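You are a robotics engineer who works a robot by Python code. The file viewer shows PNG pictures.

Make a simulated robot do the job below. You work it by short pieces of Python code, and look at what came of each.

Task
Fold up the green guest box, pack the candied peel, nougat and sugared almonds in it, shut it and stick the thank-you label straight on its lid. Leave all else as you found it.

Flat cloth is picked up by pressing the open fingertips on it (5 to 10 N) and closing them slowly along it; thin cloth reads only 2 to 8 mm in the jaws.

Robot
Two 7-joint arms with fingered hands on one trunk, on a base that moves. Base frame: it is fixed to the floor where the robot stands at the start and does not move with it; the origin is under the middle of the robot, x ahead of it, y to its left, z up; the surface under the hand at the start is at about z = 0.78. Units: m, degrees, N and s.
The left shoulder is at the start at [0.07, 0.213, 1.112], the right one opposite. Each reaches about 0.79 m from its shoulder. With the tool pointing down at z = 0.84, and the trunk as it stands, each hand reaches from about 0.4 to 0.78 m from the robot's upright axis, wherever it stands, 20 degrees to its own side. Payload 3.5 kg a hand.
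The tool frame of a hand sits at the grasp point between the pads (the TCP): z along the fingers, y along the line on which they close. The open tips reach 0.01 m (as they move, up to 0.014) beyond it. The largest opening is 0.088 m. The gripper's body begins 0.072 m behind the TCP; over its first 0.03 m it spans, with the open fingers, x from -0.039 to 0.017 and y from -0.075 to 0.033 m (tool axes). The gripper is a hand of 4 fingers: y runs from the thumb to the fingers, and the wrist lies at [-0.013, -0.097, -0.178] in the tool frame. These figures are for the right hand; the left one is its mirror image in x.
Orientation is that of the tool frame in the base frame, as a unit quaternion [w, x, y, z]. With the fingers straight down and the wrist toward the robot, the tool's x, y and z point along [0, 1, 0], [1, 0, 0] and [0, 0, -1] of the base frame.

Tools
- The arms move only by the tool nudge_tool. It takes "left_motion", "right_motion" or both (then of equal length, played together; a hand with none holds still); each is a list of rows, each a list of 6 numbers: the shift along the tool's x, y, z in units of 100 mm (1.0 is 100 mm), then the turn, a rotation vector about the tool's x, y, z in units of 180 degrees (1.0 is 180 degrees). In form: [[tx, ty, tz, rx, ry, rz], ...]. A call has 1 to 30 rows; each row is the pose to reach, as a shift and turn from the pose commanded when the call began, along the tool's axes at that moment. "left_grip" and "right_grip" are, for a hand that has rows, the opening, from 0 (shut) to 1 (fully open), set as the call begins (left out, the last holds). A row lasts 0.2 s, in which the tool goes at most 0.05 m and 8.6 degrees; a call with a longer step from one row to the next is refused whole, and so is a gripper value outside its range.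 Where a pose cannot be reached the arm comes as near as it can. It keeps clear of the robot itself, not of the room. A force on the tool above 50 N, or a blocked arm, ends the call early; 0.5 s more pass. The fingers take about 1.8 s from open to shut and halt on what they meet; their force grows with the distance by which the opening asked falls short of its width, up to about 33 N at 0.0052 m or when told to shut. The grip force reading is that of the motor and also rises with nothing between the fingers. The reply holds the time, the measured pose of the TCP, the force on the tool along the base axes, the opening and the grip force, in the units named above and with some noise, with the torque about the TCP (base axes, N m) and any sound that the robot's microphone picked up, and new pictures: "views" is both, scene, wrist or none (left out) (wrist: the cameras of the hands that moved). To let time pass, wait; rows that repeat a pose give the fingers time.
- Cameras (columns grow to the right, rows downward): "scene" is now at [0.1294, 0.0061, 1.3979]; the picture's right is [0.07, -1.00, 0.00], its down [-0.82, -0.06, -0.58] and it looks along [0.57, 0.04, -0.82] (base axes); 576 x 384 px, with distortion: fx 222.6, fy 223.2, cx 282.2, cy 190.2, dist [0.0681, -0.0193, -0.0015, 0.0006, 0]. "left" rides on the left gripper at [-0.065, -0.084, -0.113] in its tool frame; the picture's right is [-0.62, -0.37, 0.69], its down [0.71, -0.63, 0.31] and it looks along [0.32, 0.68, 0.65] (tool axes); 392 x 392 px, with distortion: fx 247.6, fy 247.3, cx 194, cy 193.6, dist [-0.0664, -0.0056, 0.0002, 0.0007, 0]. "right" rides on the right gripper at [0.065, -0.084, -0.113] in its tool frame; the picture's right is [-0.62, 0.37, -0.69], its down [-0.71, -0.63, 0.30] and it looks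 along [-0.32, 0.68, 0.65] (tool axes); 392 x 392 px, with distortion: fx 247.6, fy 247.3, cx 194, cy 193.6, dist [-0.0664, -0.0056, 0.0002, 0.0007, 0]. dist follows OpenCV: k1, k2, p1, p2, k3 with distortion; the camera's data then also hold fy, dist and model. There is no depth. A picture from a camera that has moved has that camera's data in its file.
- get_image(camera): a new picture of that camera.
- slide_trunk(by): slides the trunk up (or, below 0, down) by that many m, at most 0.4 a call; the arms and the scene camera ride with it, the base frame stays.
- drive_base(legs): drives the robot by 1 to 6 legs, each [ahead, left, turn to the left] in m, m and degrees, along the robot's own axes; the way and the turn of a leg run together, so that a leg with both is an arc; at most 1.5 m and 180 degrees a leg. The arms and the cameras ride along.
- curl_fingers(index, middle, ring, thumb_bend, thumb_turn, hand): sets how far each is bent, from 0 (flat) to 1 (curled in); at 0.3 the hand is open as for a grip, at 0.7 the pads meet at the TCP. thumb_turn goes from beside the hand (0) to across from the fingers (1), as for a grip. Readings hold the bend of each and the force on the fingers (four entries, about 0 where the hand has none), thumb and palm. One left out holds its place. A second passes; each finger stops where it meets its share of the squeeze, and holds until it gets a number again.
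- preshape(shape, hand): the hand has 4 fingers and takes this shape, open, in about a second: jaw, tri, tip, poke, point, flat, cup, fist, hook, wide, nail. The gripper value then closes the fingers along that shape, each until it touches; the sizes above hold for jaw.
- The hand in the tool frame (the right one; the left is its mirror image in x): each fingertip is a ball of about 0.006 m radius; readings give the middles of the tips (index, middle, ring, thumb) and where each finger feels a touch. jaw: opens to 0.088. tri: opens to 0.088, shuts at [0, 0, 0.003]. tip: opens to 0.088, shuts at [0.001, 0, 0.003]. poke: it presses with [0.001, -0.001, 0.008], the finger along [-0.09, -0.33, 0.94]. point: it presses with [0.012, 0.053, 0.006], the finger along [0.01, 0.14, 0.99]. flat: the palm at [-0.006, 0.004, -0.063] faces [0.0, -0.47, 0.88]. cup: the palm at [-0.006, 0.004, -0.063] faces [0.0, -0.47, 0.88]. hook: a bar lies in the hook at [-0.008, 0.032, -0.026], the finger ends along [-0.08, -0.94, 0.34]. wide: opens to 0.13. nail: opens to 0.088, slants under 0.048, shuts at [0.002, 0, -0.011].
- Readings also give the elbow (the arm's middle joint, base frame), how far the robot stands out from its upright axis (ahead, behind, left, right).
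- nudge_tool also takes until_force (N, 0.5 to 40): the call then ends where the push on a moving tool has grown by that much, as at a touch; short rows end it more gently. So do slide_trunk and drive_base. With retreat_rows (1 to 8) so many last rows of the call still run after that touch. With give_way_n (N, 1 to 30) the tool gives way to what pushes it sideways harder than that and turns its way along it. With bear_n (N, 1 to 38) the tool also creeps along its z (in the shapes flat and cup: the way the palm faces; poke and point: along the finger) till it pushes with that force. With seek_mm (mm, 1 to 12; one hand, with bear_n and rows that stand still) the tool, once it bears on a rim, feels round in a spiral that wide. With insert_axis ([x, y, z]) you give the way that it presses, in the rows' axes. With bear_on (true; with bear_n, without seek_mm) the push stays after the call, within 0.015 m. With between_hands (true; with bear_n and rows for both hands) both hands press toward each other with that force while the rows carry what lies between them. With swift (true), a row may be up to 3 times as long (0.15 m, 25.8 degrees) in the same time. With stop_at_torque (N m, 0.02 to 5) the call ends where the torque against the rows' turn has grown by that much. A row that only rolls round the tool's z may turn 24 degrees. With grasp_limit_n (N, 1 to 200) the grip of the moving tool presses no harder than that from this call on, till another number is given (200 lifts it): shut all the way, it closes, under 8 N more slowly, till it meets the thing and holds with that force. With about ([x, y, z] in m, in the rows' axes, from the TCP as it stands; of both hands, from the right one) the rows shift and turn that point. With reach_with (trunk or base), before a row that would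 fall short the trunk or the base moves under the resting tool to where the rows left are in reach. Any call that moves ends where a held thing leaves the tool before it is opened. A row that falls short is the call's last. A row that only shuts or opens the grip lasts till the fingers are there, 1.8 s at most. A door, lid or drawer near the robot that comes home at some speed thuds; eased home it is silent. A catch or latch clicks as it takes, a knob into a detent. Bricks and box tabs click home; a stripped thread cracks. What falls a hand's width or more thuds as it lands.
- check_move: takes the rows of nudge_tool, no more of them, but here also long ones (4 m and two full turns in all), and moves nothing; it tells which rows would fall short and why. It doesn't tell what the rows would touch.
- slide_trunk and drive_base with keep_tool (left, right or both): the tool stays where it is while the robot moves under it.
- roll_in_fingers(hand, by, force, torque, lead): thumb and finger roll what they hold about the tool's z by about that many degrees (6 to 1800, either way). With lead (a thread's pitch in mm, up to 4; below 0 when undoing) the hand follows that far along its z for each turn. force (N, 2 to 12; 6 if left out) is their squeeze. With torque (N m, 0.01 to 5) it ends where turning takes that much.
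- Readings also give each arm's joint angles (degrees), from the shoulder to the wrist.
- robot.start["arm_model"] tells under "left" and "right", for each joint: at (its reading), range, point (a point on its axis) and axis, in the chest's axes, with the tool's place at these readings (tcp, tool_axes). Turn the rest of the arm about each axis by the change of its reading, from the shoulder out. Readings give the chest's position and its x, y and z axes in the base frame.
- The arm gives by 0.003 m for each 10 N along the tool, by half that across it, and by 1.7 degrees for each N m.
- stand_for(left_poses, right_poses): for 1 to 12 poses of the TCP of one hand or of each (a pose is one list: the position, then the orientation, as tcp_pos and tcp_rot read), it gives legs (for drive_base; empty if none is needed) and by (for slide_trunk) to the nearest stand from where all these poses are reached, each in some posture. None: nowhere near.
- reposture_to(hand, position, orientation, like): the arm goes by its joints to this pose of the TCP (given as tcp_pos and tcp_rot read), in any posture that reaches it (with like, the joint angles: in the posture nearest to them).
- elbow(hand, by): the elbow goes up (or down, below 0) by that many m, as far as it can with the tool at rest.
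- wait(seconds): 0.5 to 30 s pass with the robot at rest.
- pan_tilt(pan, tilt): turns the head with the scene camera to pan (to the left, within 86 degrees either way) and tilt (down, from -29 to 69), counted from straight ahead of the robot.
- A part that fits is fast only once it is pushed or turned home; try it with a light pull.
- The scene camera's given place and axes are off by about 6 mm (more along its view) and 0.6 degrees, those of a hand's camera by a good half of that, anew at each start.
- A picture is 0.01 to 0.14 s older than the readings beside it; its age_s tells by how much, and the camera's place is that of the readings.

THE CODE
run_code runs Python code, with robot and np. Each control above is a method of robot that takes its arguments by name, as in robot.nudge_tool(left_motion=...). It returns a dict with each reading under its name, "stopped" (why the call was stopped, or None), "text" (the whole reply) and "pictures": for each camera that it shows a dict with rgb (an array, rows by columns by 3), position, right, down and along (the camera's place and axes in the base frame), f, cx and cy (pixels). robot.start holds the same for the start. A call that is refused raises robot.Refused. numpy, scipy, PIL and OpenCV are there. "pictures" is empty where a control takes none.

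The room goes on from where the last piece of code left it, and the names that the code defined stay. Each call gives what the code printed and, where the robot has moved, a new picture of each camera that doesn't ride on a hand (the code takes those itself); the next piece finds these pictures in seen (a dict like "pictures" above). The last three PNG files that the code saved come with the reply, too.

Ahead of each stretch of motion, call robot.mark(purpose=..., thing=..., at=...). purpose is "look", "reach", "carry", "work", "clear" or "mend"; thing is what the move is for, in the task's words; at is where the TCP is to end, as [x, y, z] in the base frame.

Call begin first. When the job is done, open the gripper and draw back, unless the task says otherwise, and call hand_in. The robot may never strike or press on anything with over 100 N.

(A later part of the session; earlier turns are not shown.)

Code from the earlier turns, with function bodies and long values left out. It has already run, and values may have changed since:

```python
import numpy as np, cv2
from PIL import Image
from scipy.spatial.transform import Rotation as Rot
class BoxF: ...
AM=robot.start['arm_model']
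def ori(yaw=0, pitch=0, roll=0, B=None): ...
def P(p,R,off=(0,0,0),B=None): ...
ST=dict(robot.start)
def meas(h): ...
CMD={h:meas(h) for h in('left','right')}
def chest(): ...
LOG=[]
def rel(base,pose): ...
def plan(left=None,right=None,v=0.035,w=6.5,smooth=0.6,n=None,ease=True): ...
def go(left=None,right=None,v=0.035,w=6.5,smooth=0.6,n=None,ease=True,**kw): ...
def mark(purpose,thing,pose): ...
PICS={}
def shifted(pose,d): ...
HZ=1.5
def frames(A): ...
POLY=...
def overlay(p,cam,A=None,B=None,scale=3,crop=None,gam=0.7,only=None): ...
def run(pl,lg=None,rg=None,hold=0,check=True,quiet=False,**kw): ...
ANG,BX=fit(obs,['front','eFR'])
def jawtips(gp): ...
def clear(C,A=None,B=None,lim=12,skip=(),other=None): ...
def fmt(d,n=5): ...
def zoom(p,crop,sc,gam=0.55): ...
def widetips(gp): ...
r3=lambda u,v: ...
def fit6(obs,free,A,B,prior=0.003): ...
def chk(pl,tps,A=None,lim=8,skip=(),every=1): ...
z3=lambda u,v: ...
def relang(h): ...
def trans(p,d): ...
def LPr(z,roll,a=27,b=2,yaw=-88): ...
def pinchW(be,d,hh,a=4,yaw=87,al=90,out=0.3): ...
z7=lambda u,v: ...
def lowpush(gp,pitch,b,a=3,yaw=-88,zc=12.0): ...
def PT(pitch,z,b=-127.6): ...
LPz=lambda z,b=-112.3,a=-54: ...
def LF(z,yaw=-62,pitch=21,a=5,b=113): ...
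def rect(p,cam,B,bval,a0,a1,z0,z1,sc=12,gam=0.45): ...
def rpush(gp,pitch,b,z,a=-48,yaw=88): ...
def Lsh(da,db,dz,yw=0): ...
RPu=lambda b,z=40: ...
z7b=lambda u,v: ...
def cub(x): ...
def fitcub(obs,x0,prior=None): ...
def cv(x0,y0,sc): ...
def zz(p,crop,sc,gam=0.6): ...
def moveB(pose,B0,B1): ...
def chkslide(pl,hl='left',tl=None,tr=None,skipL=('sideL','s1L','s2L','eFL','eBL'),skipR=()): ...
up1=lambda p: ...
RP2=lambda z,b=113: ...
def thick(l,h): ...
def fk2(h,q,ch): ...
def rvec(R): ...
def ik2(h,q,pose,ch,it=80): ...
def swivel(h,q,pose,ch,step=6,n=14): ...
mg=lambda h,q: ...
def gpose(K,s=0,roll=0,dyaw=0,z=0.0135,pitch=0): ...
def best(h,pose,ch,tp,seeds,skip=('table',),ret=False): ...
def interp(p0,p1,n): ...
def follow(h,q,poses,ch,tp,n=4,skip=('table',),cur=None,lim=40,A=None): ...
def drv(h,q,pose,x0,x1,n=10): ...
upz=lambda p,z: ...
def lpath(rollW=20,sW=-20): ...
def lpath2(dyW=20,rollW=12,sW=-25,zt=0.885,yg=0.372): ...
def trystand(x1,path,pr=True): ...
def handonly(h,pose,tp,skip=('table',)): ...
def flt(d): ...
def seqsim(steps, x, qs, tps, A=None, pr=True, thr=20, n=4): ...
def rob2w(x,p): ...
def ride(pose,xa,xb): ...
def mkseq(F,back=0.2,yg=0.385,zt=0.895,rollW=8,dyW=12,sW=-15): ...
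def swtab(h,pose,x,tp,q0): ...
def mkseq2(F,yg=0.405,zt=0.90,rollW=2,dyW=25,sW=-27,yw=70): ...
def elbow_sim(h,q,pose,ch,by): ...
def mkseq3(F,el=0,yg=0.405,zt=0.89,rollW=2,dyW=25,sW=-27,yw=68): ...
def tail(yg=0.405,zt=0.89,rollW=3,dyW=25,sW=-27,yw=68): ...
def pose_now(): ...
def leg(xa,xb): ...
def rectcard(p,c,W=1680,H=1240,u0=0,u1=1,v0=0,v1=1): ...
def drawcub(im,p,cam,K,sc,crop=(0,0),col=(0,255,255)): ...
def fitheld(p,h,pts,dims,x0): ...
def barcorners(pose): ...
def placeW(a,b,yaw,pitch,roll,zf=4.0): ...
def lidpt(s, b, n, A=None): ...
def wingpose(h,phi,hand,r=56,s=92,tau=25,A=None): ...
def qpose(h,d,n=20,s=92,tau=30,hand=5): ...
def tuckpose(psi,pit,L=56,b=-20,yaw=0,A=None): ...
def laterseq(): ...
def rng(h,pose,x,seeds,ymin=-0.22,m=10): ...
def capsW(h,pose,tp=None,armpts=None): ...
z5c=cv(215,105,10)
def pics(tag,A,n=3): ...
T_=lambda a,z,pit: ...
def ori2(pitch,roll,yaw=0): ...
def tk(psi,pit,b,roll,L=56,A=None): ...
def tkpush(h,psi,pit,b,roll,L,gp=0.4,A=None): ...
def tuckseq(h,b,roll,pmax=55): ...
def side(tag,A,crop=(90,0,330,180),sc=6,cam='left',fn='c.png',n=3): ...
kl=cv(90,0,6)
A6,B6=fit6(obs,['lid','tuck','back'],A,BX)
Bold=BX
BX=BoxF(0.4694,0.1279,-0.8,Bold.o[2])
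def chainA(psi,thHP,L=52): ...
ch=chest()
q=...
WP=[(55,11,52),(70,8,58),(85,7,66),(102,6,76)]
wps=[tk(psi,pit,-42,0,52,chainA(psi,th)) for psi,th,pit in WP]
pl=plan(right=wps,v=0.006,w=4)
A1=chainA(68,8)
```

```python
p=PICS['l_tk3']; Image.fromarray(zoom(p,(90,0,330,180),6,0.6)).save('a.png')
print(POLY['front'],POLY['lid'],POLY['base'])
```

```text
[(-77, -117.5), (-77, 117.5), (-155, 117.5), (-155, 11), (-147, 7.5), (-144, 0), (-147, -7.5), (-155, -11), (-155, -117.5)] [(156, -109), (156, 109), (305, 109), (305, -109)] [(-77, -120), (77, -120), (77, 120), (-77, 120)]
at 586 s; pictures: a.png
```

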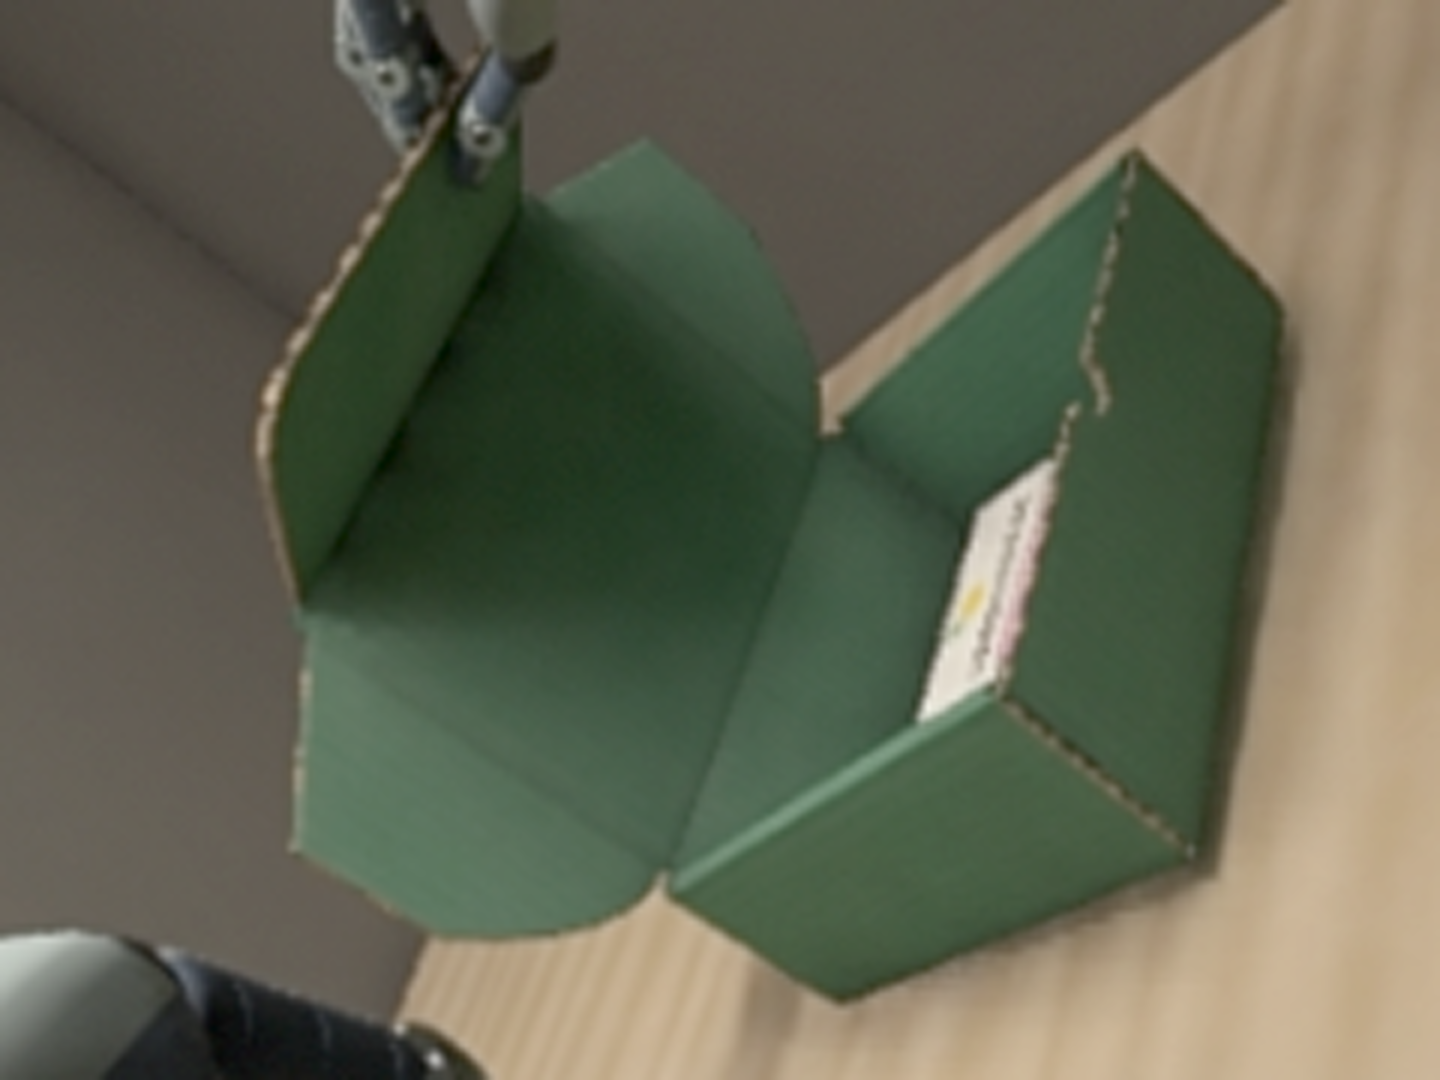

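```python
pl_=PICS['l_tk3']; ps=PICS['s_tk3']; pr=PICS['r_tk3']
obs=[(pl_,'left','base',(77,120,0),kl(843,1003)),(pl_,'left','base',(-77,120,0),kl(1197,857)),(pl_,'left','base',(-77,-118,0),kl(1283,312)),
(pl_,'left','front',(-155,117.5),kl(1003,692)),(pl_,'left','front',(-155,-117.5),kl(1136,150)),
(pl_,'left','wingL',(274,179),kl(293,848)),(pl_,'left','wingR',(274,-179),kl(646,140)),(pl_,'left','lid',(305,104),kl(302,600)),(pl_,'left','lid',(156,109),kl(664,872)),(pl_,'left','lid',(156,-109),kl(820,432)),
(pl_,'left','tuck',(371,99),kl(266,425)),
(ps,'scene','wingL',(274,179),z5c(116,426)),(ps,'scene','base',(-77,120,0),z5c(404,1160)),(ps,'scene','base',(-77,-118,0),z5c(1088,1068)),(ps,'scene','front',(-155,117.5),z5c(385,1027)),
(pr,'right','wingR',(274,-179),r3(640,1115)),(pr,'right','tuck',(371,-99),r3(731,848)),(pr,'right','lid',(305,-104),r3(545,898))]
A6,B6=fit6(obs,['lid','tuck','back','front'],A1,BX)
print(Rot.from_matrix(B6.R).as_euler('ZYX',degrees=True))
T=frames(A6)['tuck']; x=np.r_[B6.b(meas('right')[0]+meas('right')[1]@[0,0,.003])*1000,1]; print('pin in tuck',(np.linalg.inv(T)@x).round(1))
print('H',(BX.b(B6.w(lidpt(0,0,0,A6)/1000))*1000).round(1),'K',(BX.b(B6.w(lidpt(149,0,0,A6)/1000))*1000).round(1),'E',(BX.b(B6.w(np.array([77,0,0])/1000))*1000).round(1))
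```

```text
fit {'lid': 4.8, 'tuck': 56.5, 'back': 85.7, 'front': 88.4} o [0.4699 0.1269 0.7839] res [0.3 0.2 0.5 0.9 0.5 1.1 0.4 1.9 1.1 1.6 1.5 0.3 0.7 0.1 0.9 0.3 1.2 0.9]
[-1.21440442  3.87037991 -0.17190274]
pin in tuck [358.7 -42.5   2.2   1. ]
H [88.7 -1.4 78.4] K [ 97.4  -1.  227.1] E [77.3 -1.5 -1.3]
at 586 s; pictures: none, as the robot has not moved
```

```python
WP=[(78,13,63),(90,15,70),(106,16.5,77)]
wps=[tk(psi,pit,-43,0,53.5,chainA(psi,th,53.5)) for psi,th,pit in WP]
print([(BX.b(p[0])*1000).round(1) for p in wps])
pl=plan(right=wps,v=0.005,w=3)
chk(pl,{'right':widetips(0),'left':jawtips(.35)},chainA(100,16),lim=30,skip=('tuck',),every=3)
mark('work','green guest box: fold the tuck flap',wps[-1])
r=run(pl,grasp_limit_n=18)
A1=chainA(102,16.5,53.5)
pics('tk4',A1); print(ST['right_ft_torque'])
Image.fromarray(overlay(PICS['l_tk4'],'left',A1,BX,6,(90,0,330,180))).save('c.png')
```

```text
[array([ 37.8, -43. , 246. ]), array([ 34.6, -43. , 234.4]), array([ 34.6, -43. , 219. ])]
0  r e0.000 mg24 y0.028 | r: 
3  r e0.000 mg25 y0.016 | r: 
6  r e0.000 mg14 y0.016 | r: 
9  r e0.000 mg8 y0.021 | r: 
t 588.2 stopped: None
  !! ['stops so far: 1']
  right tcp [ 34.1 -42.5 226.8] err [-0.5  0.5  7.8] F [-1.4  0.7 10.1] mF None w 0.0002 ff [16.4, 7.0, 4.5, 0.0, 18.6, 0.1] q [102.   3.  18.  95.  27. 108.   9.] elb [0.24 0.02 1.22]
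     tips [[37.4, -37.5, 227.6], [36.2, -52.3, 229.1], [34.1, -64.1, 226.9], [34.9, -41.6, 216.8]] touch [[38.6, -37.7, 224.8], [40.7, -53.2, 225.1], [34.7, -65.9, 224.7], [33.6, -41.3, 222.1]]
[-0.15, -0.28, -0.05]
at 588 s; pictures: scene, a.png, b.png, c.png
```

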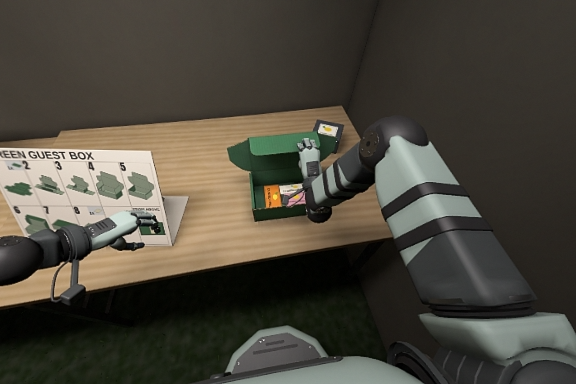

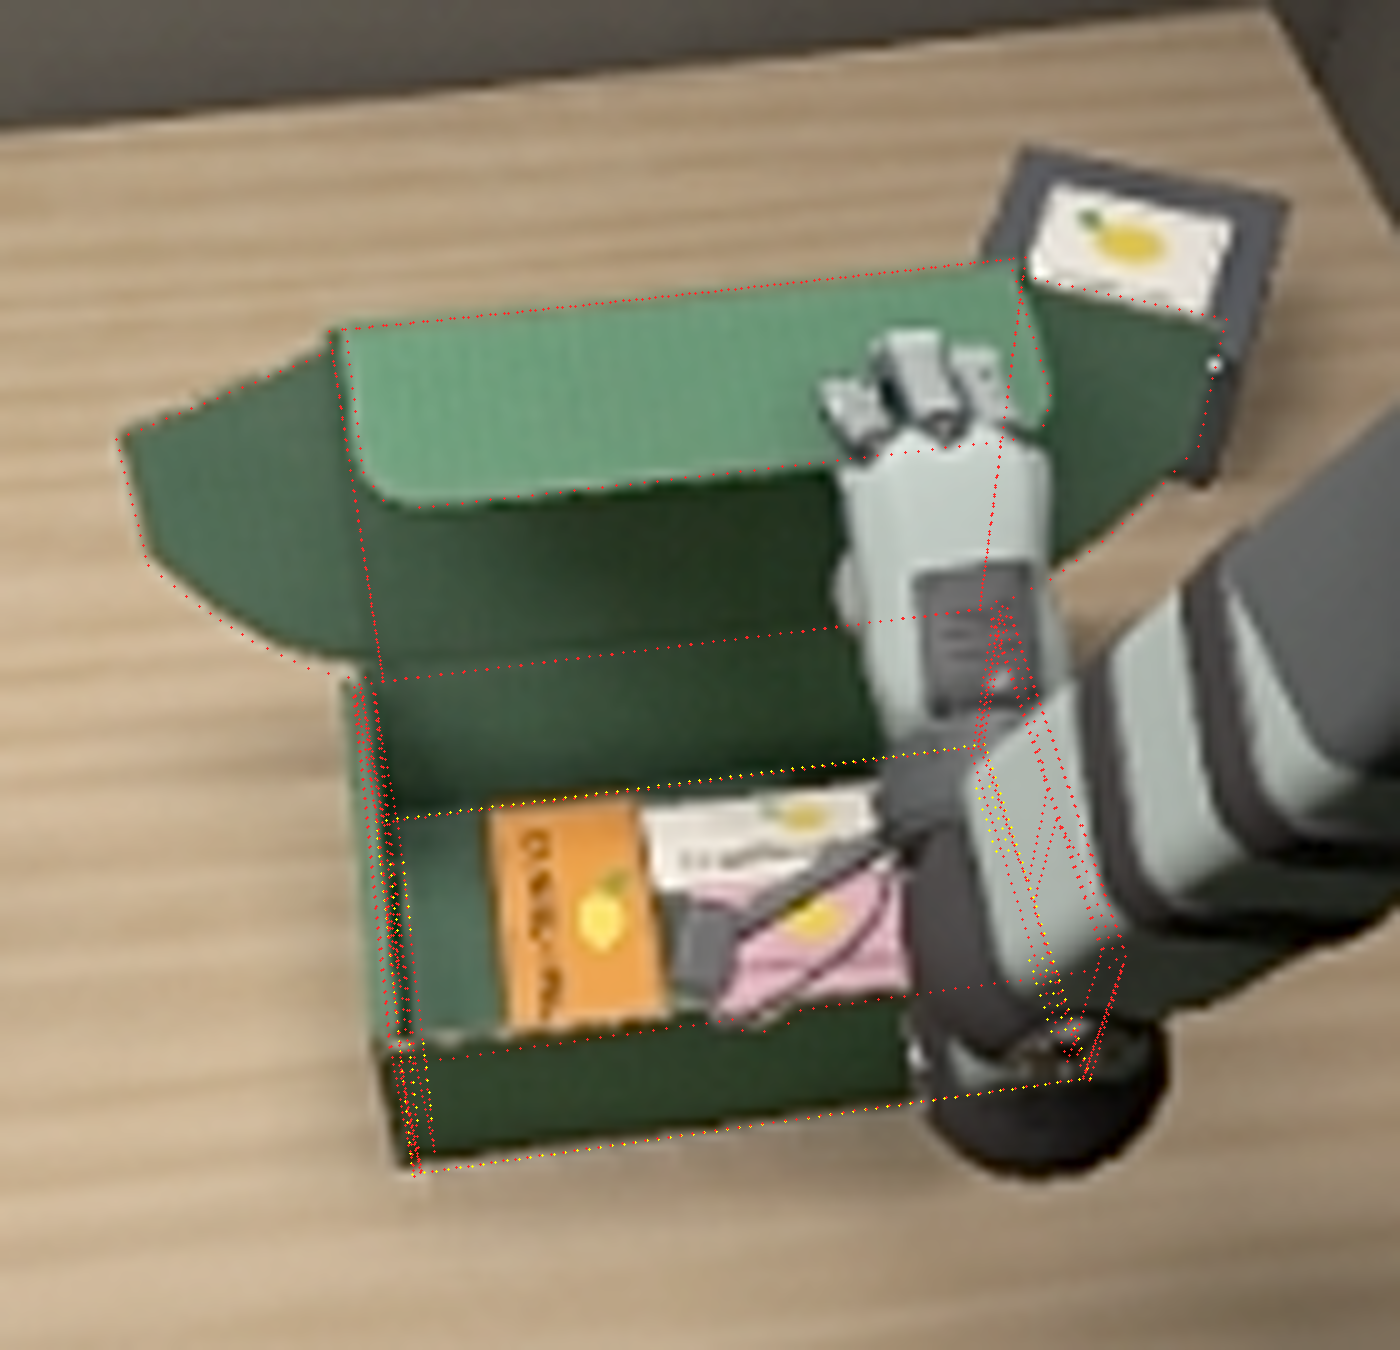

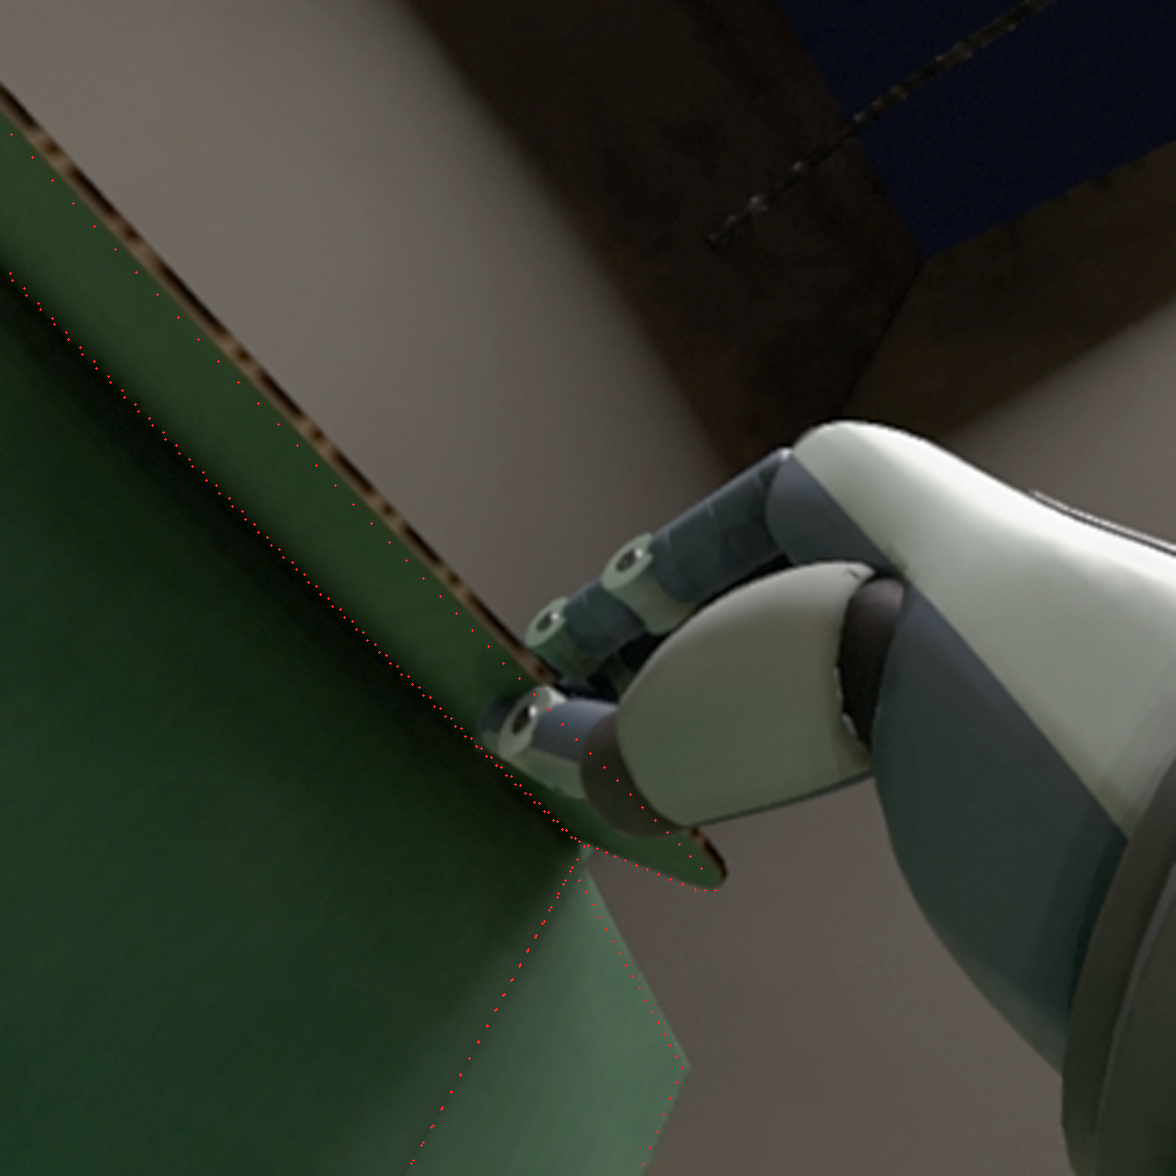

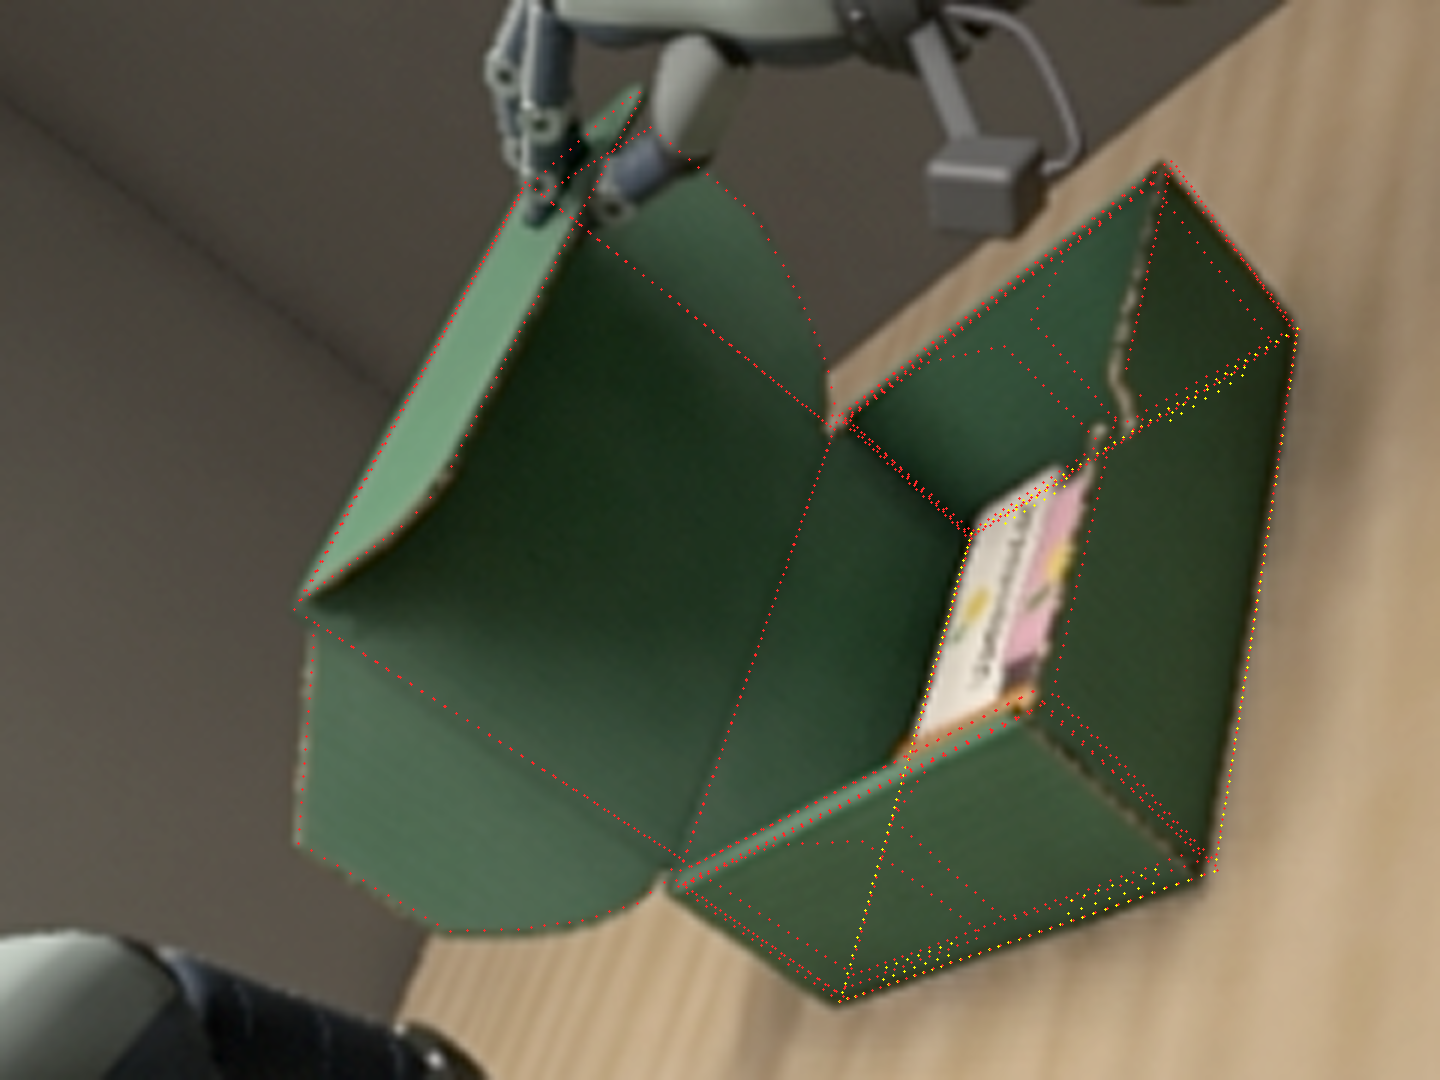

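```python
pl_=PICS['l_tk4']; ps=PICS['s_tk4']; pr=PICS['r_tk4']
obs=[(pl_,'left','base',(77,120,0),kl(840,1003)),(pl_,'left','base',(-77,120,0),kl(1205,880)),(pl_,'left','base',(-77,-118,0),kl(1296,330)),
(pl_,'left','front',(-155,117.5),kl(1030,708)),(pl_,'left','front',(-155,-117.5),kl(1162,162)),
(pl_,'left','wingL',(274,179),kl(295,843)),(pl_,'left','lid',(305,104),kl(302,597)),(pl_,'left','lid',(156,109),kl(664,874)),(pl_,'left','lid',(156,-109),kl(831,432)),
(pl_,'left','tuck',(371,99),kl(433,500)),(pl_,'left','tuck',(371,-99),kl(641,90)),
(ps,'scene','wingL',(274,179),z5c(118,433)),(ps,'scene','base',(-77,120,0),z5c(400,1166)),(ps,'scene','front',(-155,117.5),z5c(383,1045)),(ps,'scene','tuck',(371,99),z5c(372,490)),
(pr,'right','wingR',(274,-179),r3(690,1068)),(pr,'right','tuck',(371,-99),r3(724,876))]
A6,B6=fit6(obs,['lid','tuck','back','front'],A1,BX)
print(Rot.from_matrix(B6.R).as_euler('ZYX',degrees=True))
T=frames(A6)['tuck']; x=np.r_[B6.b(meas('right')[0]+meas('right')[1]@[0,0,.003])*1000,1]; print('pin in tuck',(np.linalg.inv(T)@x).round(1))
print('H',(BX.b(B6.w(lidpt(0,0,0,A6)/1000))*1000).round(1),'K',(BX.b(B6.w(lidpt(149,0,0,A6)/1000))*1000).round(1))
for L_ in LOG[-8:]: print(L_['time_s'],L_['right_ft_force'],L_['right_ft_torque'],L_['right_finger forces'])
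print(ST['text'])
```

```text
fit {'lid': 3.8, 'tuck': 98.1, 'back': 85.7, 'front': 87.9} o [0.4697 0.1294 0.7814] res [0.5 0.3 0.5 0.4 0.2 1.2 0.7 1.  0.8 1.5 1.  0.4 0.3 0.3 0.7 0.5 1. ]
[-1.90058171  0.93975588 -0.24788551]
pin in tuck [355.4 -44.3  -1.    1. ]
H [84.4  0.2 80.3] K [ 88.2   0.8 229.3]
573.6 [-1.0, -0.5, -0.4] [0.0, 0.02, 0.03] [8.1, 3.2, 1.9, 0.0, 13.2, 0.0]
574.9 [-1.8, 0.2, 1.5] [-0.05, -0.13, 0.06] [8.1, 6.9, 1.5, 0.0, 13.9, 0.0]
577.6 [0.8, 0.3, 0.5] [0.01, -0.02, 0.0] [0.0, 0.0, 0.0, 0.1, 0.0, 0.1]
579.7 [0.2, 0.3, 0.0] [0.02, -0.04, -0.01] [0.0, 0.0, 0.0, 0.0, 0.1, 0.1]
581.4 [-0.3, -0.2, -0.5] [0.03, -0.03, 0.01] [0.8, 0.4, 0.8, 0.0, 2.3, 0.0]
584.1 [-2.6, -1.8, 10.8] [-0.11, 0.13, 0.02] [16.8, 7.8, 4.8, 0.0, 24.7, 0.1]
585.8 [-1.6, -1.4, 7.8] [-0.12, -0.03, 0.02] [15.4, 6.3, 5.6, 0.0, 21.7, 0.0]
588.2 [-1.4, 0.7, 10.1] [-0.15, -0.28, -0.05] [16.4, 7.0, 4.5, 0.0, 18.6, 0.1]
time_s: 588.2
left_tcp_pos: [0.2936, 0.4938, 0.973]
left_tcp_rot: [0.121, 0.923, 0.362, 0.05]
left_ft_force: [0.6, 0.5, -0.5]
left_ft_torque: [-0.02, -0.02, 0.0]
left_grip_width: 0.0309
left_gripper_force: 0.2
left_shape: jaw
left_bend: [0.56, 0.56, 0.56, 0.57, 1.0]
left_finger forces: [0.0, 0.0, 0.0, 0.0, 0.1, 0.0]
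left_fingertips: [[-0.005, 0.0207, 0.0025], [0.0096, 0.0205, 0.0033], [0.0231, 0.0227, 0.0], [-0.0002, -0.0219, 0.0019]]
left_joint angles: [128.4, 96.5, 48.4, 131.5, 38.9, -3.2, -99.7]
left_elbow: [-0.0264, 0.7557, 1.1671]
right_tcp_pos: [0.5029, 0.0849, 1.0068]
right_tcp_rot: [0.45, 0.553, 0.546, 0.441]
right_ft_force: [-1.4, 0.7, 10.1]
right_ft_torque: [-0.15, -0.28, -0.05]
right_grip_width: 0.0002
right_gripper_force: 17.9
right_shape: wide
right_bend: [0.7, 0.71, 0.72, 0.66, 1.0]
right_finger forces: [16.4, 7.0, 4.5, 0.0, 18.6, 0.1]
right_fingertips: [[0.005, 0.0015, 0.003], [-0.0098, 0.0027, 0.0016], [-0.0216, 0.0, 0.0], [0.001, -0.0096, 0.0028]]
right_touch: [[0.0048, -0.001, 0.0048], [-0.0107, -0.0003, 0.0068], [-0.0234, -0.002, 0.0011], [0.0012, -0.0047, 0.0005]]
right_joint angles: [101.9, 3.1, 18.1, 94.8, 26.8, 108.0, 8.9]
right_elbow: [0.2398, 0.0171, 1.2227]
right joints allow a turn about the tool's z of: [170.0, -60.0]
trunk travel left (down, up): [-0.753, 0.087]
robot x, y, heading: [-0.1195, 0.25, -2.3]
stands out: [0.637, 0.265, 0.579, 0.274]
chest position: [-0.1157, 0.2515, 1.1901]
chest axes: [[0.9994, -0.0354, -0.001], [0.0354, 0.9994, -0.0019], [0.0011, 0.0018, 1.0]]
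head pan, tilt: [-8.1, 54.0]
stops so far: 1
at 588 s; pictures: none, as the robot has not moved
```

```python
BX=BoxF(0.4697,0.1294,-1.7,0.78)
ANG.update(back=88.0,lid=2.0,tuck=63.0,front=87.5)
def AA(th=None,psi=None,phi=None,A=None):
    A=dict(A or ANG)
    if th is not None: A['lid']=th+90-A['back']
    if psi is not None: A['tuck']=psi
    if phi is not None: A['wingL']=A['wingR']=phi
    return A
def wp2(h,phi,hand,th=0,dl=0,r=52,s=105,tau=35,A=None):
    sg=1 if h=='left' else -1; ph=np.radians(phi); A=A or AA(th)
    R=ori(sg*hand,0,-sg*(90-tau)); R=Rot.from_rotvec(BX.R@np.array([0,-1,0])*np.radians(dl)).as_matrix()@R
    return P(lidpt(s,sg*(109+r*np.cos(ph)),r*np.sin(ph),A),R,(0,0,3))
def back(p,d): return (p[0]-p[1][:,2]*d/1000,p[1])
def cgrip(th,psi,b=0,L=42,s=110,yaw=0):
    A=AA(th); p=np.radians(psi); o=7.5
    T=lidpt(149+L*np.cos(p)+o*np.sin(p),b,L*np.sin(p)-o*np.cos(p),A); F=lidpt(s,b,-o,A)
    d=F-T; pit=np.degrees(np.arctan2(d[2],d[0])); sp=np.linalg.norm(d); gp=(sp-12)/130; tp=widetips(gp)
    return P(T,ori2(pit,0,yaw),tp[3]),gp,pit
for th,psi in[(43,63),(43,80),(50,105),(63,105),(70,105)]:
    p,gp,pit=cgrip(th,psi); print(th,psi,(BX.b(p[0])*1000).round(),round(gp,2),round(pit))
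def seqW(h):
    sg=1 if h=='left' else -1; tf=(jawtips if h=='left' else widetips)
    S=[('pre',shifted(wp2(h,0,20),[0,sg*45,5]),tf(.3),AA(0,63,0)),('w0',wp2(h,0,20),tf(0),AA(0,63,0)),('w35',wp2(h,35,53),tf(0),AA(0,63,35)),('w70',wp2(h,70,64),tf(0),AA(0,63,70)),('w100',wp2(h,100,68),tf(0),AA(0,63,100)),
       ('d20',wp2(h,100,68,20,7),tf(0),AA(20,63,100)),('d43',wp2(h,100,68,43,15),tf(0),AA(43,63,100))]
    return S
def evalS(h,S,q,ch,cur,other=None,n=5):
    for i,(nm,p1,tp,A) in enumerate(S):
        mm=999;em=0;ym=9
        for p in interp(cur,p1,n):
            q,e,pts=ik2(h,q,p,ch); mm=min(mm,mg(h,q)); em=max(em,e); ym=min(ym,pts[3:6,1].min())
        cur=p1; d=flt(clear(capsW(h,p1,tp,pts),A,None,15,(),other[i] if other else None))
        d={k:v for k,v in d.items() if not(k[0][:4]=='wing' and k[1][-1] in '23')}
        print(h[0],nm,'e%.3f mg%d ym%.2f'%(em,mm,ym),q.round().astype(int),pts[3].round(2),fmt(d,5))
    return q
for h in('right','left'):
    evalS(h,seqW(h),np.array(ST[h+'_joint angles']),chest(),CMD[h],n=8)
```

```text
43 63 [-26.   0. 178.] 0.5 -14
43 80 [-25.   0. 172.] 0.46 -5
50 105 [-30.   0. 152.] 0.38 15
63 105 [-43.   0. 125.] 0.38 28
70 105 [-48.  -0. 110.] 0.38 35
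r pre e0.000 mg2 ym-0.19 [ 81  -2 -93  55 -61  70  96] [0.24 0.01 1.14] 
r w0 e0.000 mg12 ym-0.18 [ 81 -10 -91  63 -61  68  95] [0.24 0.05 1.15] wingR/idx1:10 wingR/mid1:11 wingR/th1:12
r w35 e0.000 mg1 ym-0.13 [113 -22 -35 101 -15  45  96] [0.21 0.12 1.28] wingR/idx1:10 wingR/mid1:11 wingR/th1:12
r w70 e0.000 mg1 ym-0.03 [120 -22 -13 107  16  39 111] [0.2  0.13 1.31] wingR/th1:6 wingR/thenar:13
r w100 e0.000 mg1 ym0.03 [122 -22  -3 106  30  33 117] [0.2  0.14 1.31] wingR/th1:5 wingR/thenar:13
r d20 e0.000 mg1 ym0.07 [113 -22   2 110  52  45 135] [0.21 0.14 1.27] wingR/th1:6 wingR/thenar:14
r d43 e0.000 mg0 ym0.07 [ 94 -22   2 103  80  50 160] [0.22 0.14 1.18] wingR/th1:8 tuck/thenar:12
l pre e0.000 mg17 ym0.45 [95 39 60 85  3 14 -8] [0.21 0.62 1.2 ] 
l w0 e0.000 mg55 ym0.41 [93 33 61 84  5 19 -6] [0.23 0.59 1.19] wingL/idx1:10 wingL/mid1:11 wingL/th1:13
l w35 e0.000 mg34 ym0.30 [84 23 83 92 50 65 31] [0.24 0.54 1.16] wingL/idx1:10 wingL/mid1:11 wingL/th1:12
l w70 e0.000 mg6 ym0.24 [ 65  10 112  83  77  89  39] [0.23 0.47 1.08] wingL/th1:6 wingL/thenar:13
l w100 e0.000 mg6 ym0.20 [ 63   2 117  76  77  96  37] [0.23 0.43 1.07] wingL/th1:5 wingL/thenar:13
l d20 e0.000 mg6 ym0.20 [ 58   4 110  83  76 105  47] [0.21 0.44 1.04] wingL/th1:6 wingL/thenar:14
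l d43 e0.000 mg6 ym0.20 [ 58   3  94  80  74 109  63] [0.21 0.44 1.04] wingL/th1:8 tuck/thenar:12
at 588 s; pictures: none, as the robot has not moved
```

```python
ch=chest()
for h,q0 in(('right',[81,-10,-91,63,-61,68,95]),('left',[93,33,61,84,5,19,-6])):
    q=np.array(q0,float)
    for nm,p,tp,A in seqW(h)[1::1]:
        if nm in('w70','d20'): continue
        q,e,pts=ik2(h,q,p,ch)
        fam=swivel(h,q,p,ch,step=10,n=22)
        fam.sort(key=lambda x:x[0][2])
        print(h,nm,'wrist',pts[5].round(2))
        for qq,pp in fam[::max(1,len(fam)//7)]: print('    ',qq.round().astype(int),'mg',round(mg(h,qq)),pp[3].round(2))
```

```text
right w0 wrist [ 0.4  -0.14  1.06]
     [  64  -17 -108   74   -9   82  154] mg 6 [0.21 0.09 1.07]
     [  68  -16 -107   72  -29   81  135] mg 7 [0.22 0.08 1.09]
     [ 81 -11 -91  63 -61  68  95] mg 12 [0.24 0.05 1.15]
     [ 98   2 -52  61 -65  38  61] mg 19 [ 0.24 -0.01  1.22]
     [109  22 -12  67 -49   9  32] mg 35 [ 0.21 -0.09  1.25]
     [106  43  28  73 -20  -6   2] mg 64 [ 0.16 -0.16  1.23]
     [ 88  54  68  74   4  -8 -21] mg 70 [ 0.13 -0.19  1.17]
     [ 66  54 108  73  24  -5 -40] mg 39 [ 0.12 -0.19  1.12]
right w35 wrist [ 0.33 -0.03  1.06]
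     [112 -23 -36 101 -15  45  98] mg 0 [0.21 0.13 1.27]
     [120  -6 -17 102  -9  43  77] mg 17 [0.21 0.05 1.32]
     [122  22   8 102   1  42  47] mg 42 [ 0.19 -0.08  1.31]
     [110  46  38 102  10  43  20] mg 42 [ 0.15 -0.17  1.25]
     [ 90  56  69 101  15  45   2] mg 43 [ 0.12 -0.2   1.18]
     [ 68  58  99 101  18  47 -13] mg 43 [ 0.1  -0.2   1.13]
     [ 46  53 128 101  20  50 -28] mg 19 [ 0.09 -0.19  1.07]
right w100 wrist [0.32 0.07 1.06]
     [122 -22  -3 106  30  33 117] mg 1 [0.2  0.14 1.31]
     [118   8  26 104  50  44  93] mg 31 [0.21 0.   1.31]
     [103  29  56 102  63  57  70] mg 21 [ 0.21 -0.1   1.24]
     [ 83  39  86 102  65  69  47] mg 19 [ 0.18 -0.14  1.16]
     [ 64  43 110 104  50  77  18] mg 34 [ 0.15 -0.15  1.1 ]
     [ 53  44 118 107  24  79 -12] mg 29 [ 0.13 -0.16  1.06]
     [ 50  44 118 107  14  79 -22] mg 29 [ 0.12 -0.16  1.05]
     [ 42  38 119 106 -36  78 -70] mg 28 [ 0.12 -0.13  1.02]
right d43 wrist [0.24 0.07 0.95]
     [ 94 -22   1 103  80  50 160] mg 1 [0.22 0.14 1.18]
     [ 94 -17   7 102  84  54 158] mg 0 [0.23 0.12 1.18]
left w0 wrist [0.41 0.41 1.06]
     [110 -23 -30  81 -37  37  71] mg 0 [0.22 0.35 1.26]
     [113 -15 -18  82 -33  32  60] mg 8 [0.23 0.39 1.28]
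     [114   0   2  83 -25  25  41] mg 23 [0.24 0.45 1.29]
     [111  15  22  84 -14  21  23] mg 38 [0.24 0.52 1.27]
     [103  26  42  84  -4  19   8] mg 49 [0.23 0.56 1.23]
     [93 33 61 84  5 19 -6] mg 56 [0.23 0.59 1.19]
     [ 81  36  81  84  13  20 -18] mg 59 [0.22 0.6  1.15]
     [ 69  36 101  83  20  23 -30] mg 46 [0.2  0.6  1.11]
     [ 58  33 121  82  27  27 -42] mg 26 [0.19 0.59 1.06]
     [ 47  26 141  82  33  32 -56] mg 6 [0.18 0.57 1.02]
left w35 wrist [0.34 0.3  1.06]
     [121 -23  13  95  33  30 102] mg 0 [0.2  0.33 1.31]
     [112   0  39  93  47  42  77] mg 23 [0.24 0.43 1.28]
     [95 17 68 92 53 57 49] mg 31 [0.25 0.51 1.2 ]
     [77 25 92 93 45 68 20] mg 39 [0.24 0.55 1.13]
     [ 64  27 105  95  24  73 -11] mg 42 [0.21 0.56 1.08]
     [ 55  26 111  96  -1  75 -40] mg 36 [0.19 0.56 1.04]
     [ 47  21 117  95 -27  73 -71] mg 30 [0.18 0.53 1.  ]
     [  38   11  127   93  -46   67 -100] mg 20 [0.16 0.49 0.97]
     [  29   -5  145   92  -53   56 -129] mg 2 [0.12 0.41 0.95]
left w100 wrist [0.32 0.2  1.06]
     [ 65   0  82  73 -83  96 -89] mg 1 [0.22 0.43 1.06]
     [ 65   3  82  77 -73  96 -80] mg 11 [0.23 0.44 1.06]
     [ 65   7  85  82 -53  96 -63] mg 19 [0.23 0.46 1.06]
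     [ 64  10  90  86 -33  96 -47] mg 19 [0.23 0.47 1.06]
     [ 63  11  96  88 -13  96 -33] mg 19 [0.22 0.48 1.06]
     [ 62  11 102  88   7  96 -18] mg 19 [0.22 0.48 1.06]
     [ 61  10 108  87  27  96  -4] mg 19 [0.22 0.47 1.06]
     [ 61   7 113  84  47  96  12] mg 19 [0.22 0.46 1.06]
     [ 62   4 116  79  67  96  28] mg 17 [0.23 0.44 1.06]
     [ 63   1 117  75  77  96  38] mg 7 [0.23 0.43 1.07]
left d43 wrist [0.24 0.2  0.95]
     [ 76  -8  34  76 -84 112 -43] mg 0 [0.23 0.39 1.1 ]
     [ 75  -3  41  82 -65 107 -31] mg 8 [0.24 0.42 1.1 ]
     [ 75   2  48  87 -46 104 -17] mg 11 [0.24 0.44 1.1 ]
     [ 74   5  55  89 -26 103  -4] mg 12 [0.24 0.45 1.09]
     [ 72   8  63  91  -6 102   9] mg 13 [0.24 0.46 1.08]
     [ 69   8  71  90  14 103  22] mg 12 [0.23 0.47 1.08]
     [ 66   8  78  89  34 103  35] mg 12 [0.23 0.46 1.06]
     [ 62   6  86  85  54 105  49] mg 10 [0.22 0.45 1.05]
     [ 58   3  94  80  75 109  63] mg 6 [0.21 0.44 1.04]
at 588 s; pictures: none, as the robot has not moved
```

```python
def cm(left=None,right=None):
    a={h+'_motion':[[float(round(z,6)) for z in rel(CMD[h],p)] for p in x] for h,x in(('left',left),('right',right)) if x}
    t=robot.check_move(**a)['text']; print('\n'.join(l for l in t.split('\n') if 'fingertips at the last' not in l))
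SR=seqW('right'); SL=seqW('left')
r1=shifted(back(CMD['right'],60),[0,0,30]); r2=shifted(SR[0][1],[-70,-10,25])
l1=shifted(SL[0][1],[-130,30,25]); l2=shifted(SL[0][1],[-60,10,10])
cm(right=[r1,r2]+[s[1] for s in SR])
cm(left=[l1,l2]+[s[1] for s in SL])
cm([l1,l2]+[s[1] for s in SL],[r1,r2]+[s[1] for s in SR])
```

```text
right hand would fall short: row 2, 3, 4, 5 (row 2: the arm would meet the robot's body; short by 0.102 m and 48.0 degrees; another posture of the arm reaches the last pose; with reach_with the robot looks for a place from which the rows are in reach)
every row is in reach
left hand would fall short: row 9 (row 9: the arm would meet the other arm; short by 0.013 m and 2.0 degrees; another posture of the arm reaches the last pose; with reach_with the robot looks for a place from which the rows are in reach)
right hand would fall short: row 2, 3, 4, 5, 9 (row 2: the arm would meet the robot's body; short by 0.103 m and 49.0 degrees; another posture of the arm reaches the last pose; with reach_with the robot looks for a place from which the rows are in reach)
at 588 s; pictures: scene
```

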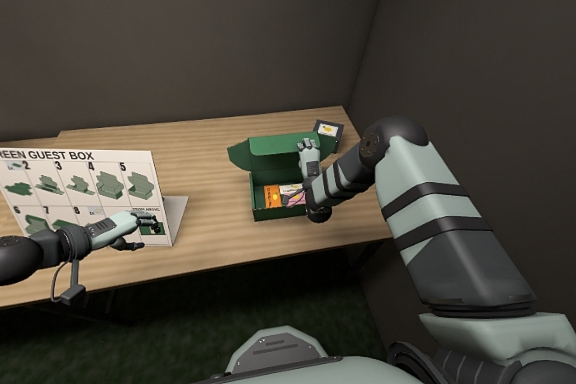

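```python
def seqW(h,y1=65,y2=61):
    sg=1 if h=='left' else -1; tf=(jawtips if h=='left' else widetips)
    S=[('pre',shifted(wp2(h,0,20),[0,sg*45,5]),tf(.3),AA(0,63,0)),('w0',wp2(h,0,20),tf(0),AA(0,63,0)),('w35',wp2(h,35,52),tf(0),AA(0,63,35)),('w70',wp2(h,70,62),tf(0),AA(0,63,70)),('w100',wp2(h,101,y1),tf(0),AA(0,63,100)),
       ('d25',wp2(h,101,y1-1,25,8),tf(0),AA(25,63,100)),('d43',wp2(h,95,y2,43,13),tf(0),AA(43,63,95))]
    return S
SR=seqW('right'); SL=seqW('left')
l1=shifted(SL[0][1],[-130,30,25]); l2=shifted(SL[0][1],[-60,10,10])
r2=shifted(SR[0][1],[-60,-10,15])
for nm,r1 in [('A',P([-25,-60,275],ori2(45,0))),('B',P([-25,-70,265],ori2(40,10,-10))),('C',P([-25,-80,260],ori2(35,20,-15))),('D',P([-30,-70,270],ori2(30,0,0)))]:
    print(nm); cm([l1,l2]+[s[1] for s in SL],[r1,r2]+[s[1] for s in SR])
    q=np.array(ST['right_joint angles']); cur=CMD['right']
    for p1 in [r1,r2,SR[0][1],SR[1][1],SR[2][1],SR[4][1],SR[6][1]]:
        for p in interp(cur,p1,8): q,e,pts=ik2('right',q,p,chest())
        cur=p1; print('   ',q.round().astype(int),pts[3].round(2))
```

```text
A
every row is in reach
    [133  15  25 126  34  71   6] [ 0.17 -0.03  1.37]
    [118  31 -19  80 -55   6  20] [ 0.17 -0.13  1.28]
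    [106  29 -10  60 -50   2  31] [ 0.19 -0.12  1.24]
    [109  24  -9  68 -47   8  29] [ 0.2  -0.1   1.25]
    [123  17   2 102  -4  41  51] [ 0.19 -0.06  1.32]
    [118  11  26 105  46  46  86] [ 0.21 -0.02  1.31]
    [ 96  17  33 107  68  82 104] [ 0.23 -0.05  1.2 ]
B
every row is in reach
    [133  18  25 126  32  66   8] [ 0.17 -0.05  1.37]
    [121  42  -3  83 -40  -3   9] [ 0.14 -0.17  1.28]
    [107  37   7  64 -38  -7  17] [ 0.17 -0.15  1.23]
    [109  33   7  71 -35   0  16] [ 0.18 -0.13  1.25]
    [120  30  15 102   2  41  37] [ 0.18 -0.11  1.3 ]
    [112  23  40 105  51  52  74] [ 0.21 -0.07  1.28]
    [ 98  21  31 109  46  83  82] [ 0.22 -0.07  1.21]
C
every row is in reach
    [139 -12  -6 126  -5  61  26] [0.16 0.09 1.39]
    [114  22 -31  77 -66  15  29] [ 0.19 -0.1   1.28]
    [104  22 -23  57 -58  11  41] [ 0.21 -0.1   1.23]
    [107  16 -22  66 -54  16  39] [ 0.22 -0.07  1.25]
    [122   6  -8 102  -8  42  63] [ 0.21 -0.01  1.32]
    [121   0  15 106  39  42  96] [0.21 0.04 1.32]
    [ 95  10  28 104  81  78 124] [ 0.24 -0.01  1.19]
D
every row is in reach
    [146   0   9 125  12  46   7] [0.13 0.03 1.42]
    [121  44   0  84 -37  -4   6] [ 0.13 -0.18  1.28]
    [107  39  10  64 -36  -8  15] [ 0.17 -0.15  1.23]
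    [109  35  10  71 -33  -1  14] [ 0.18 -0.14  1.24]
    [120  32  18 102   3  41  35] [ 0.17 -0.12  1.29]
    [111  24  42 104  52  53  72] [ 0.21 -0.08  1.27]
    [ 99  22  31 110  43  84  79] [ 0.22 -0.07  1.21]
at 588 s; pictures: scene
```

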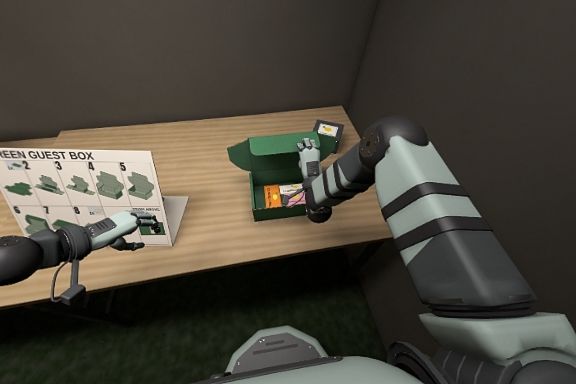

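```python
c0=(BX.b(meas('right')[0])*1000); print(c0.round(1))
r0=P(c0+[-8,0,14],ori2(74,0)); r0b=P([-18,-52,252],ori2(60,3,-3)); r1=P([-28,-75,265],ori2(40,10,-10)); r2=shifted(SR[0][1],[-60,-10,15])
l0=P([-165,340,200],CMD['left'][1]); l1=shifted(SL[0][1],[-130,30,25]); l2=shifted(SL[0][1],[-60,10,15])
print((BX.b(l2[0])*1000).round(),(BX.b(r2[0])*1000).round())
plR=plan(right=[r0,r0b],v=0.012,w=4)
print(len(plR['right']))
sv=dict(CMD); CMD['right']=r0b
pl2=plan(left=[l2],right=[r1,r2],v=0.03,w=7); CMD.update(sv)
print(len(pl2['right']))
plall={'right':plR['right']+pl2['right'],'left':[CMD['left']]*len(plR['right'])+pl2['left']}
chk(plall,{'right':widetips(.4),'left':jawtips(.35)},AA(0,63,0),lim=20,every=2)
cm(plall['left'],plall['right'])
```

```text
[ 34.5 -43.5 226.8]
[ 19. 218. 207.] [  19. -218.  207.]
7
13
0  l e0.000 mg13 r e0.000 mg8 y0.018 | r: tuck/idx2:-2 tuck/mid2:-2 tuck/mid1:-2 tuck/idx1:-1 || l: 
2  l e0.000 mg13 r e0.000 mg11 y0.003 | r: tuck/idx3:9 tuck/ring3:9 tuck/mid3:10 tuck/idx2:11 || l: 
4  l e0.000 mg13 r e0.000 mg14 y-0.018 | r: tuck/mid3:7 tuck/idx3:7 tuck/ring3:9 tuck/mid2:18 || l: 
6  l e0.000 mg13 r e0.000 mg18 y-0.036 | r: tuck/mid3:17 tuck/idx3:17 tuck/ring3:19 || l: 
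8  l e0.000 mg16 r e0.000 mg19 y-0.055 | r: tuck/mid3:19 || l: 
10  l e0.000 mg20 r e0.000 mg17 y-0.036 | r: tuck/mid3:18 tuck/idx3:18 || l: 
12  l e0.000 mg24 r e0.000 mg22 y-0.054 | r: tuck/idx3:13 || l: 
14  l e0.000 mg28 r e0.000 mg30 y-0.103 | r:  || l: 
16  l e0.000 mg33 r e0.000 mg39 y-0.157 | r:  || l: 
18  l e0.000 mg39 r e0.000 mg42 y-0.209 | r:  || l: 
19  l e0.000 mg40 r e0.000 mg40 y-0.222 | r:  || l: 
every row is in reach
at 588 s; pictures: scene
```

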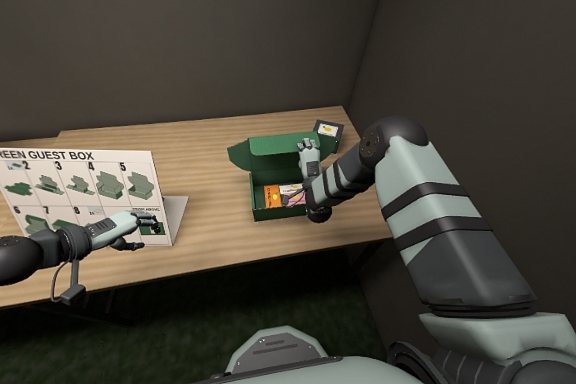

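```python
mark('clear','green guest box: tuck flap',r0b)
r=run(plR,rg=0.4)
A1=AA(0,63,0)
pics('tk5',A1)
Image.fromarray(overlay(PICS['l_tk5'],'left',A1,BX,6,(90,0,330,180))).save('c.png')
```

```text
t 590.1 stopped: None
  !! ['stops so far: 1']
  right tcp [-16.9 -52.  252.8] err [ 1.1 -0.   0.8] F [-1.  -0.  -0.1] mF None w 0.0521 ff [0.0, 0.1, 0.0, 0.0, 0.1, 0.0] q [118.  16.  27. 121.  29.  96.   0.] elb [ 0.21 -0.04  1.3 ]
     tips [[2.4, -48.2, 279.0], [1.5, -61.5, 278.2], [-0.9, -75.3, 279.8], [-31.2, -51.3, 222.6]] touch None
at 590 s; pictures: scene, a.png, b.png, c.png
```

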